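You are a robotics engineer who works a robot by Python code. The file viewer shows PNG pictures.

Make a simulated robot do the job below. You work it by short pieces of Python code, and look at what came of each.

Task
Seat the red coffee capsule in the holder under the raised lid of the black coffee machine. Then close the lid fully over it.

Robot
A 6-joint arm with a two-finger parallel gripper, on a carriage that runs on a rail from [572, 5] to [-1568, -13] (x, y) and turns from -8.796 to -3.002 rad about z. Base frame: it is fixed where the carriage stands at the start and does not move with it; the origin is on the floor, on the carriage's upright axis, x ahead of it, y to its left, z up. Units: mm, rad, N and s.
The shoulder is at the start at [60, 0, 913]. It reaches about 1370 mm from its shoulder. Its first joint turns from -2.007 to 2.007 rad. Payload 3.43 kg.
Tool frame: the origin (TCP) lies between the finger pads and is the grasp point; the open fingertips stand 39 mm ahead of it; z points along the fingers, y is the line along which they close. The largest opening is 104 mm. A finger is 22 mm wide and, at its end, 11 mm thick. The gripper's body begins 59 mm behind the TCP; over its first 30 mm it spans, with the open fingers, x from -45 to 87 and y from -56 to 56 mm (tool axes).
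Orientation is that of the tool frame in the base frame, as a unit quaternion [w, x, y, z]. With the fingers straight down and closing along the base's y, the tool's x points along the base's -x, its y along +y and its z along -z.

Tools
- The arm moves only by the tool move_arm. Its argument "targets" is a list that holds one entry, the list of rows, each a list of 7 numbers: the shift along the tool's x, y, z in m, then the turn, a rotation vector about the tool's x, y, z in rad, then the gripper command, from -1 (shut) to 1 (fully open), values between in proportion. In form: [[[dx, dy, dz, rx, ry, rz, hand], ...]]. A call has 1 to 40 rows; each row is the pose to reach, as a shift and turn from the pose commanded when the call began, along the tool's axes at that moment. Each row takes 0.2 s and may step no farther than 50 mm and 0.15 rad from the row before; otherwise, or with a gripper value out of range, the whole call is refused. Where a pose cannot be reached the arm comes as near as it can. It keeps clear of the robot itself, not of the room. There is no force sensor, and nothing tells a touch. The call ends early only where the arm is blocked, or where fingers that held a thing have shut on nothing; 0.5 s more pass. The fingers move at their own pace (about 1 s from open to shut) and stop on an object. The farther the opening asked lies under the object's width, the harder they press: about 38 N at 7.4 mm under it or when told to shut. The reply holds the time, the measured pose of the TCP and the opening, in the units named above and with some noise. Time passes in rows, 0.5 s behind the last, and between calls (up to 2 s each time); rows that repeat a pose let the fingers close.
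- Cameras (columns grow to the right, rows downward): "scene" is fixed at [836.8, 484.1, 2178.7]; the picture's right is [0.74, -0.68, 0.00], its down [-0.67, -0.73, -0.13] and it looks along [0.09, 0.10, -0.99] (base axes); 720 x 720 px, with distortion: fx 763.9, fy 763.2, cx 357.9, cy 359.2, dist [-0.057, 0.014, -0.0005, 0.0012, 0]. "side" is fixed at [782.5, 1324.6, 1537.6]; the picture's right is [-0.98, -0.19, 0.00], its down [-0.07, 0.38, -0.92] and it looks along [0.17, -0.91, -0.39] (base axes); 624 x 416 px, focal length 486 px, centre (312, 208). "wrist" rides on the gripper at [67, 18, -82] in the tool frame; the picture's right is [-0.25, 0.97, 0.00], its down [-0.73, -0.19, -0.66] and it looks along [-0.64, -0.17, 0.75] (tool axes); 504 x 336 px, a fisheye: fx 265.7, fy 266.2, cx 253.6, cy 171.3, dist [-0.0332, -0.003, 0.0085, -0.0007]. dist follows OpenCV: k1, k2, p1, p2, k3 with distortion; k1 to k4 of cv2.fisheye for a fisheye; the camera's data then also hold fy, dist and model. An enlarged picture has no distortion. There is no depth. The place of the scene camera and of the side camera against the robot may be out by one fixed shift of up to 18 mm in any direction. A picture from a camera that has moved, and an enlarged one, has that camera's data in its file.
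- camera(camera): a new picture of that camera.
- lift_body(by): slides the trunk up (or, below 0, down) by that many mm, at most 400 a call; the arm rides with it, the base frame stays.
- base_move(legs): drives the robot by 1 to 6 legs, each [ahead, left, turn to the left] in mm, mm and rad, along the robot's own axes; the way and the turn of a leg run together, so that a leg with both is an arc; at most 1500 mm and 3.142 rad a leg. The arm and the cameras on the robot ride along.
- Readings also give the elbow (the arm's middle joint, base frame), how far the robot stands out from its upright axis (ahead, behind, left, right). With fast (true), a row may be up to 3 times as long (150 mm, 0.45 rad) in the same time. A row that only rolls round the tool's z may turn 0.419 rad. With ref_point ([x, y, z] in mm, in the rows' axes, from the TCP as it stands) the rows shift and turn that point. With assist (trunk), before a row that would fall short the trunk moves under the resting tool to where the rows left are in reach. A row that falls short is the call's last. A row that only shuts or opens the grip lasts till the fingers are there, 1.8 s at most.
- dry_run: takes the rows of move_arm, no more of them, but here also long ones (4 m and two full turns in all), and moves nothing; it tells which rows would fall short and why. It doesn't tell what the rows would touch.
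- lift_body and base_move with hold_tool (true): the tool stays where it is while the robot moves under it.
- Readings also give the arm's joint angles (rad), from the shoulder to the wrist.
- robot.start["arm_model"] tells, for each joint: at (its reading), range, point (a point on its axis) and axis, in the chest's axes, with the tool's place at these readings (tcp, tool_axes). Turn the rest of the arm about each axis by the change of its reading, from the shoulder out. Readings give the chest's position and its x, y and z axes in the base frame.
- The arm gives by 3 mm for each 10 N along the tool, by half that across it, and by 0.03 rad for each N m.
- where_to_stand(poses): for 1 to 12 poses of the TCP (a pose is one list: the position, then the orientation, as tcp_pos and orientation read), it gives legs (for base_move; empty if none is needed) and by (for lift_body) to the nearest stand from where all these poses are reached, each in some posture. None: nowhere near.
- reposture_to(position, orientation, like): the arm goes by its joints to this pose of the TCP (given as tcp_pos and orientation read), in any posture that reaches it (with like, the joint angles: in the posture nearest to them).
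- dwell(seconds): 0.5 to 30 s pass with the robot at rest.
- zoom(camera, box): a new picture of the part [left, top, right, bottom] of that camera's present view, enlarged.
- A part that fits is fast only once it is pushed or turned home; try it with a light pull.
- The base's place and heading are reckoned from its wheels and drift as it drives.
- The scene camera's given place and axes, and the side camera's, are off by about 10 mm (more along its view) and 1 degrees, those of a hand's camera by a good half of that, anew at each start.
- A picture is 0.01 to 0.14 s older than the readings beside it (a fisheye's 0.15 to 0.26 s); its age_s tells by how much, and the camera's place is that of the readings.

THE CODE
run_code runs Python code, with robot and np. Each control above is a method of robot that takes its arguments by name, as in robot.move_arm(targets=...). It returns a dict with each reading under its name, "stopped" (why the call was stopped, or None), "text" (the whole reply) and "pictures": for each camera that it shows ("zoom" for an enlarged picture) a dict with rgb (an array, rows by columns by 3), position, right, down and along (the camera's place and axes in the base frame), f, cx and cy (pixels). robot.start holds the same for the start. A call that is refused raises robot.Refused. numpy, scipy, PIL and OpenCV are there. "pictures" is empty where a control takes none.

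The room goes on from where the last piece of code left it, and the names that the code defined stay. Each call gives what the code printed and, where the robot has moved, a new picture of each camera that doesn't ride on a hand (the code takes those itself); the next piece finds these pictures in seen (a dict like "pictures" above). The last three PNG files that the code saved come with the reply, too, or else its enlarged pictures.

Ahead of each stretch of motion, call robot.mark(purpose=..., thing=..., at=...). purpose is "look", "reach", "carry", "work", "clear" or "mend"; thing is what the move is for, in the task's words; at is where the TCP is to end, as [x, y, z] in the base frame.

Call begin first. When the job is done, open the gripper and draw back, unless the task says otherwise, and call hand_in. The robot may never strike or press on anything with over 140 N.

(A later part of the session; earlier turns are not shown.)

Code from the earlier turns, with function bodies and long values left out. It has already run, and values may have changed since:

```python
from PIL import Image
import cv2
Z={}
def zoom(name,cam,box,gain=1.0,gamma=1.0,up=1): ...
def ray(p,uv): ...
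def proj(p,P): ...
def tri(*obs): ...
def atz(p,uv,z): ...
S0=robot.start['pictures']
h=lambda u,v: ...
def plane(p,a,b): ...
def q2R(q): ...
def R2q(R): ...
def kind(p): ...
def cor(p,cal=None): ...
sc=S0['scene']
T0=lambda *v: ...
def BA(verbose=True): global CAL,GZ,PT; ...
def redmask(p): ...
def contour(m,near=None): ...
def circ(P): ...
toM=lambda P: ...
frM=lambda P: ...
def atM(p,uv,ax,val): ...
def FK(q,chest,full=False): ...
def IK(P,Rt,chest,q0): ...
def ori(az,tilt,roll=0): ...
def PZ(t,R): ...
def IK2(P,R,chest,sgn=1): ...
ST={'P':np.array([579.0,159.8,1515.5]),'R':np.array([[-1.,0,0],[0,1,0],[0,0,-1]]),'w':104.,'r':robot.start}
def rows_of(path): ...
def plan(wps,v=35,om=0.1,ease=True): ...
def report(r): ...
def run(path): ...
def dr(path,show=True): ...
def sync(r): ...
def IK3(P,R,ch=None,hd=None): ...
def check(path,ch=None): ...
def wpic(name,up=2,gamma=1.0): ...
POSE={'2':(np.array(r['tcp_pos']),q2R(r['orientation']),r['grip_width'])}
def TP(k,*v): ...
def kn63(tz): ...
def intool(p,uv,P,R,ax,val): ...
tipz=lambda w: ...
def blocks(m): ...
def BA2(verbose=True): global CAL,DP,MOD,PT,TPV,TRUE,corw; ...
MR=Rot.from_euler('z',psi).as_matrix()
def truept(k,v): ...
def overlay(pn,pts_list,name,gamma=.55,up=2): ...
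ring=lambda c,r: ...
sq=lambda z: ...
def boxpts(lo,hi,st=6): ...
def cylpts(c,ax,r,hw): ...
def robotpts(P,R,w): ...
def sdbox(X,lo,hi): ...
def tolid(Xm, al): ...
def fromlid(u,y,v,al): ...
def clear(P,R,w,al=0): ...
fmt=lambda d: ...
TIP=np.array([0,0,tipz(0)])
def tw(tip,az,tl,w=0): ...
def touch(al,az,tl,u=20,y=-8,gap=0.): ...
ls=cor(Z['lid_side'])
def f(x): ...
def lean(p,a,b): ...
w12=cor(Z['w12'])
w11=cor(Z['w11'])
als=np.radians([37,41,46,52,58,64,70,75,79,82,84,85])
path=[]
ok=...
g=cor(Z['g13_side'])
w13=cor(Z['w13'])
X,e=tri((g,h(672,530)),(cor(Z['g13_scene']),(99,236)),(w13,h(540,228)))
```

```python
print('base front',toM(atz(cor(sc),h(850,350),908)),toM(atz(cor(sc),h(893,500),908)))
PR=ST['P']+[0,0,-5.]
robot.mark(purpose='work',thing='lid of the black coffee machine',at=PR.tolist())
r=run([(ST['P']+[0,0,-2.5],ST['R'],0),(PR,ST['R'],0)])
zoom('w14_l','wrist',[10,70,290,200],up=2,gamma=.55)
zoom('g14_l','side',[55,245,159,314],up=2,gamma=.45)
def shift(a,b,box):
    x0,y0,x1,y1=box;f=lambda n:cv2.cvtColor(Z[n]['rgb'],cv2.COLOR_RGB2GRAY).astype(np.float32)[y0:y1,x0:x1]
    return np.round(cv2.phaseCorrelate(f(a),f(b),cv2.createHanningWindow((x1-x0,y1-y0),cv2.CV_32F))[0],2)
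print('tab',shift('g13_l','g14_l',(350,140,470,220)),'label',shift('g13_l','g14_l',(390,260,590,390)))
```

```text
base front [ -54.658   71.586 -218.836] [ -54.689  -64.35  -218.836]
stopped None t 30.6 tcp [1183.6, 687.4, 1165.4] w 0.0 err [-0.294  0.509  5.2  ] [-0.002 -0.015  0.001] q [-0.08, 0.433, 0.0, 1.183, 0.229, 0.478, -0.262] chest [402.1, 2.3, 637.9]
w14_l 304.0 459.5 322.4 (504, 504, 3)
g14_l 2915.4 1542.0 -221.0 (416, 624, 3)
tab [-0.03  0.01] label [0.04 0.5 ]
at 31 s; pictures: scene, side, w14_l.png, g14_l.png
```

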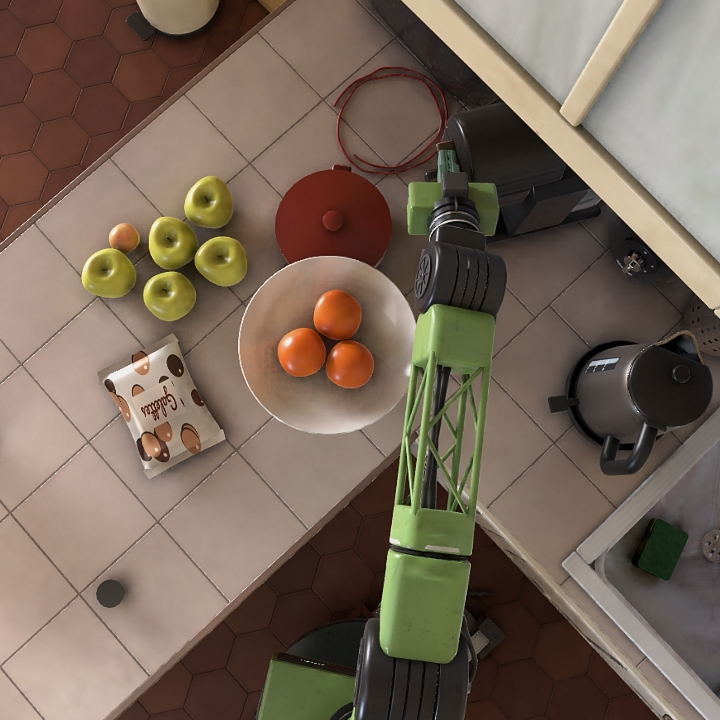

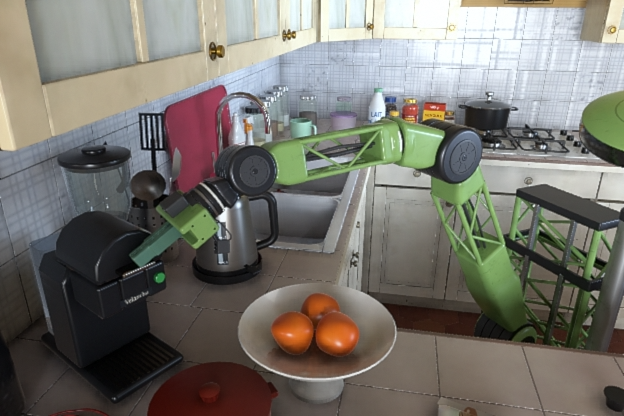

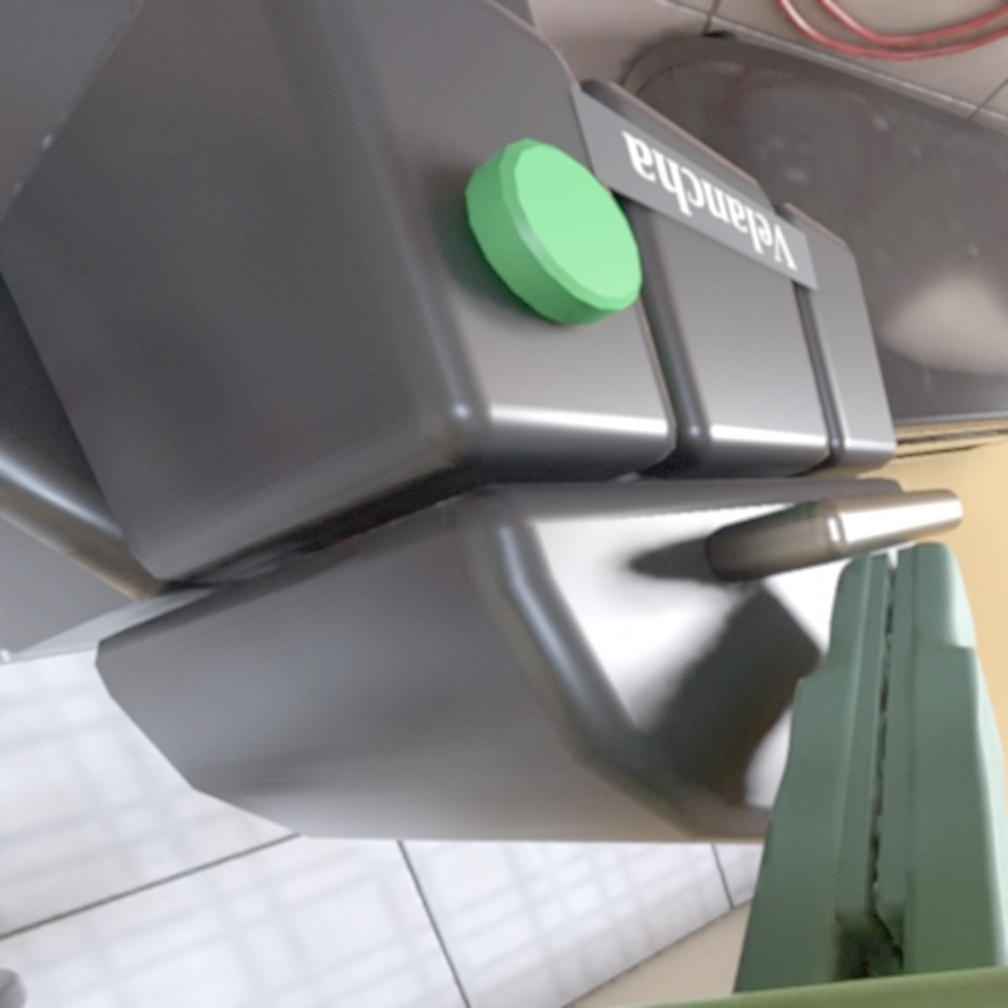

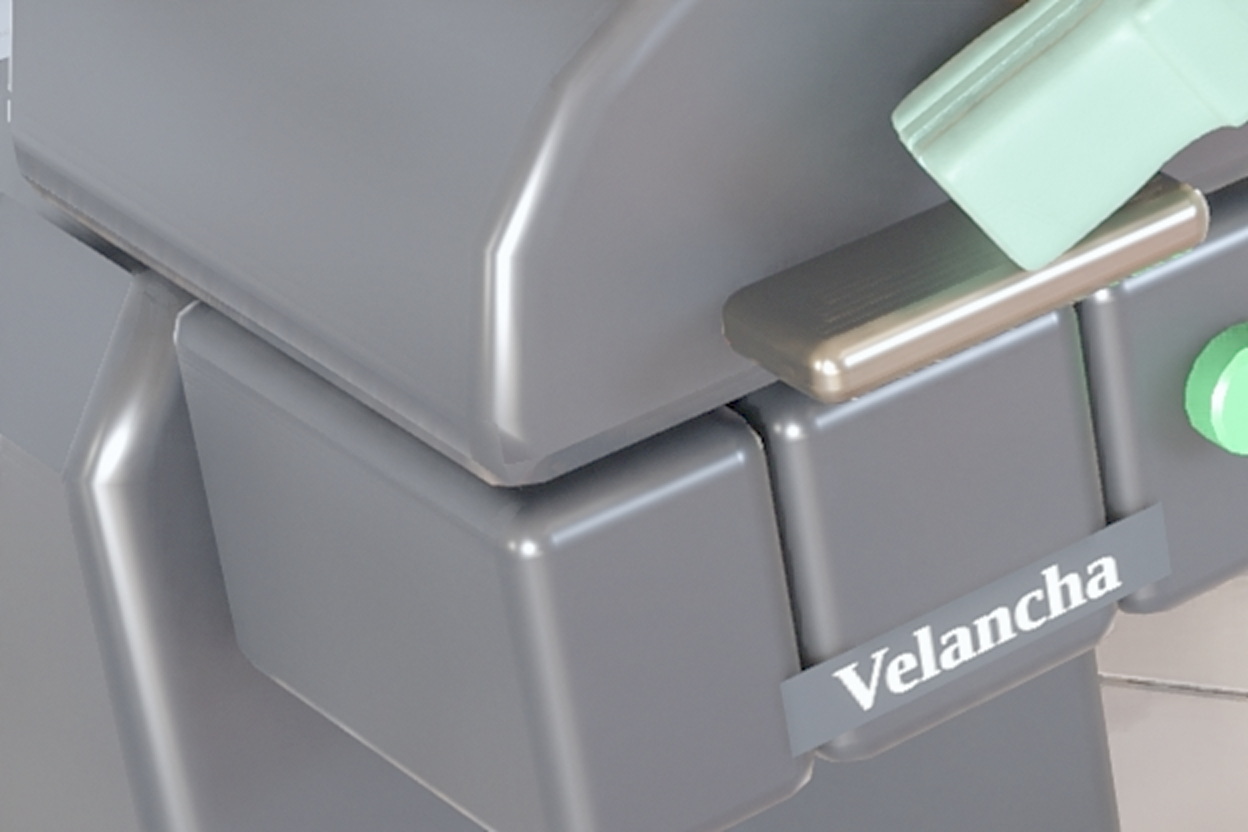

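```python
end=tw(frM((-135,-90,105)),45,58)
path=plan([tw(frM((-72,-8,55)),47,60),end],v=25)
path=[(P,R,0. if i<4 else 104.) for i,(P,R,w) in enumerate(path)]
check(path);ok=True
for i,(P,R,w) in enumerate(path):
    c=clear(P+[.9,1,-.8],R,w,np.radians(85));print(i,fmt(c));ok&=min(c.values())>1
if ok and 'every' in dr(path):
    robot.mark(purpose='clear',thing='lid of the black coffee machine',at=end[0].tolist())
    r=run(path)
    zoom('g15_l','side',[55,245,159,314],up=2,gamma=.45);wpic('w15',gamma=.7)
    print('tab',shift('g14_l','g15_l',(350,140,470,220)))
    a=robot.camera(camera='scene')['pictures']['scene']['rgb']
    Image.fromarray(((a.astype(float)+S0['scene']['rgb'])/2).astype(np.uint8)).save('blend.png')
```

```text
rows 8 min [-0.137  0.273  0.     1.145  0.041  0.503 -0.243] max [-0.083  0.433  0.     1.259  0.21   0.599 -0.048] step [0.013 0.037 0.    0.035 0.038 0.028 0.043]
0 cab 123 knob 224 mach 24 lidf 7 lidb 15 tab 4 blend 244
1 cab 116 knob 218 mach 40 lidf 11 lidb 27 tab 19 blend 247
2 cab 116 knob 212 mach 57 lidf 21 lidb 45 tab 36 blend 253
3 cab 116 knob 211 mach 74 lidf 34 lidb 66 tab 51 blend 262
4 cab 118 knob 213 mach 71 lidf 11 lidb 90 tab 53 blend 254
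5 cab 127 knob 218 mach 79 lidf 22 lidb 117 tab 70 blend 265
6 cab 136 knob 224 mach 86 lidf 38 lidb 135 tab 83 blend 275
7 cab 142 knob 228 mach 90 lidf 47 lidb 145 tab 89 blend 280
every row is in reach
stopped None t 32.7 tcp [1079.5, 640.1, 1238.9] w 103.9 err [ 0.426  0.894 -1.728] [-0.004 -0.004  0.001] q [-0.134, 0.272, 0.0, 1.262, 0.047, 0.592, -0.054] chest [402.3, 2.5, 637.7]
g15_l 2915.4 1542.0 -221.0 (416, 624, 3)
tab [ 0.24 -0.22]
at 33 s; pictures: scene, side, g15_l.png, w15.png, blend.png
```

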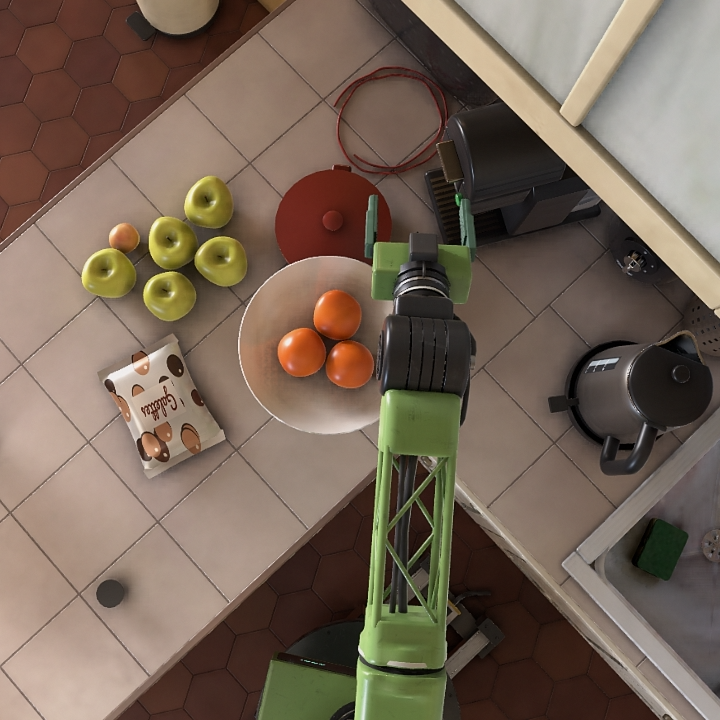

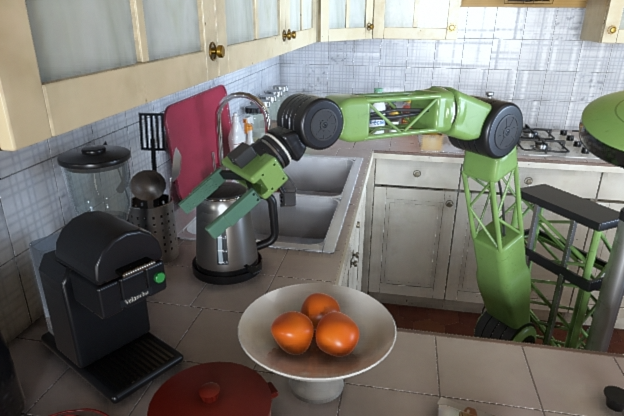

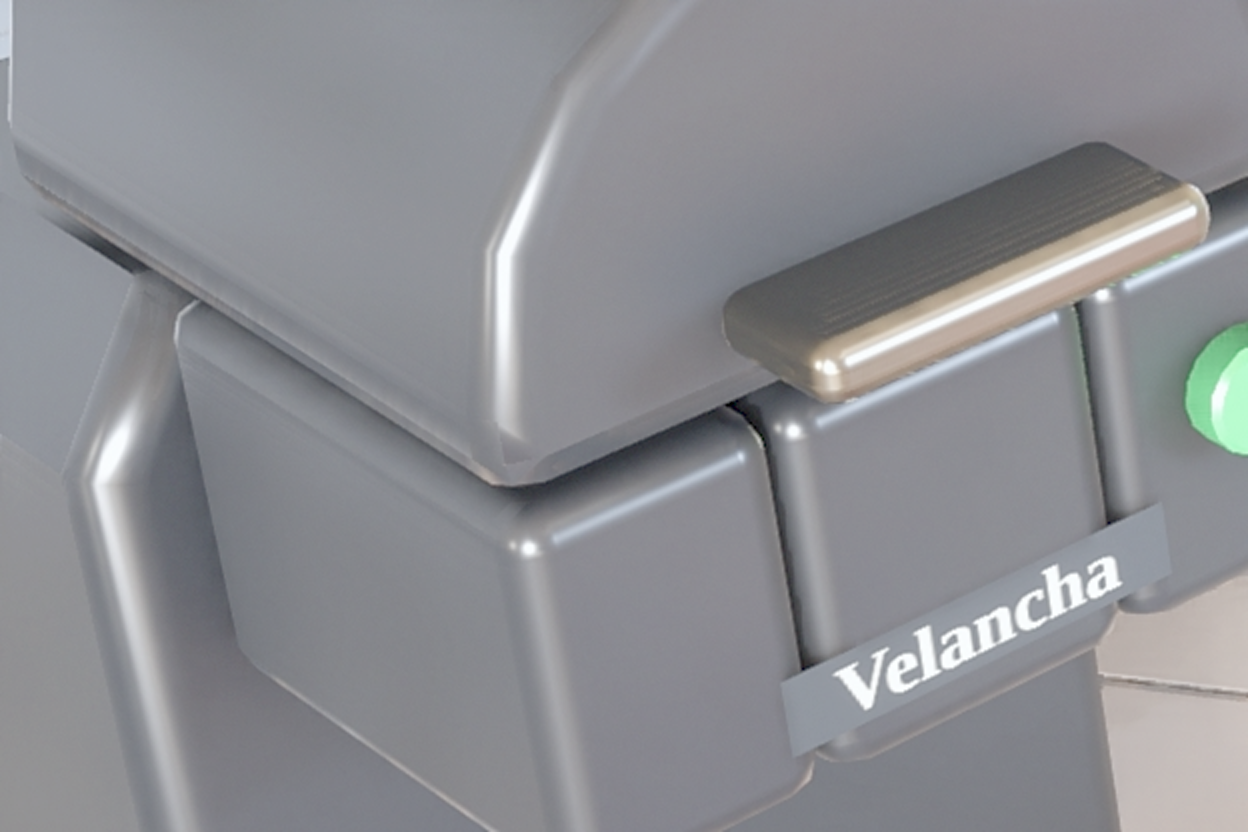

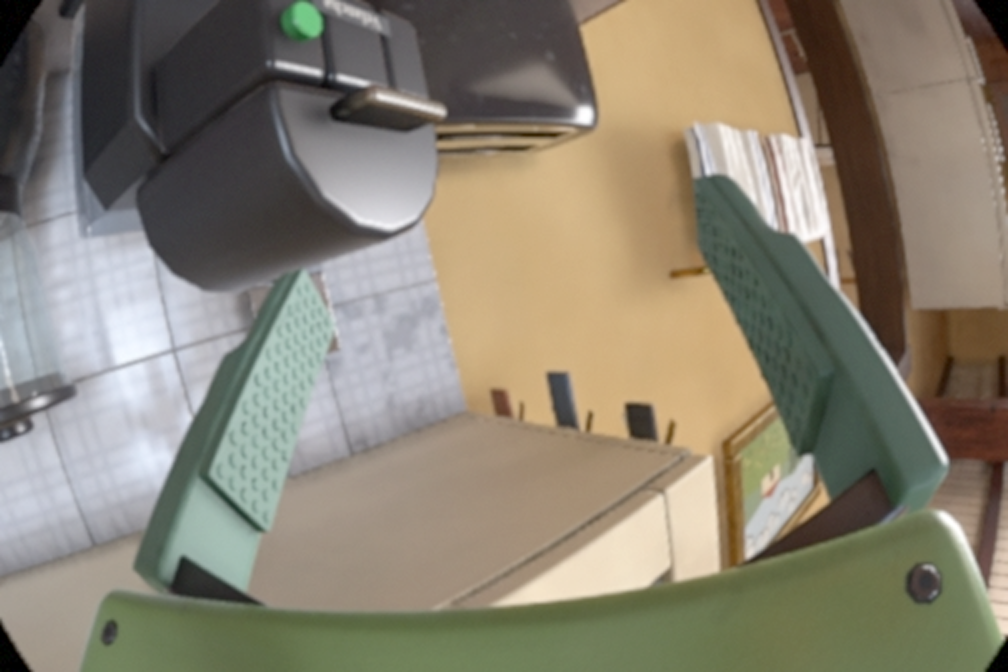

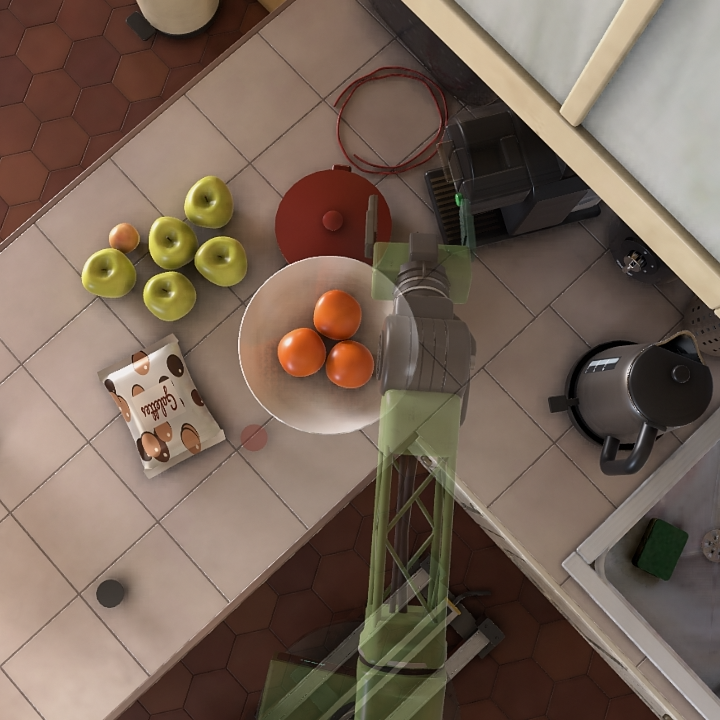

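Request:
hand_in()

```text
Handed in.
```

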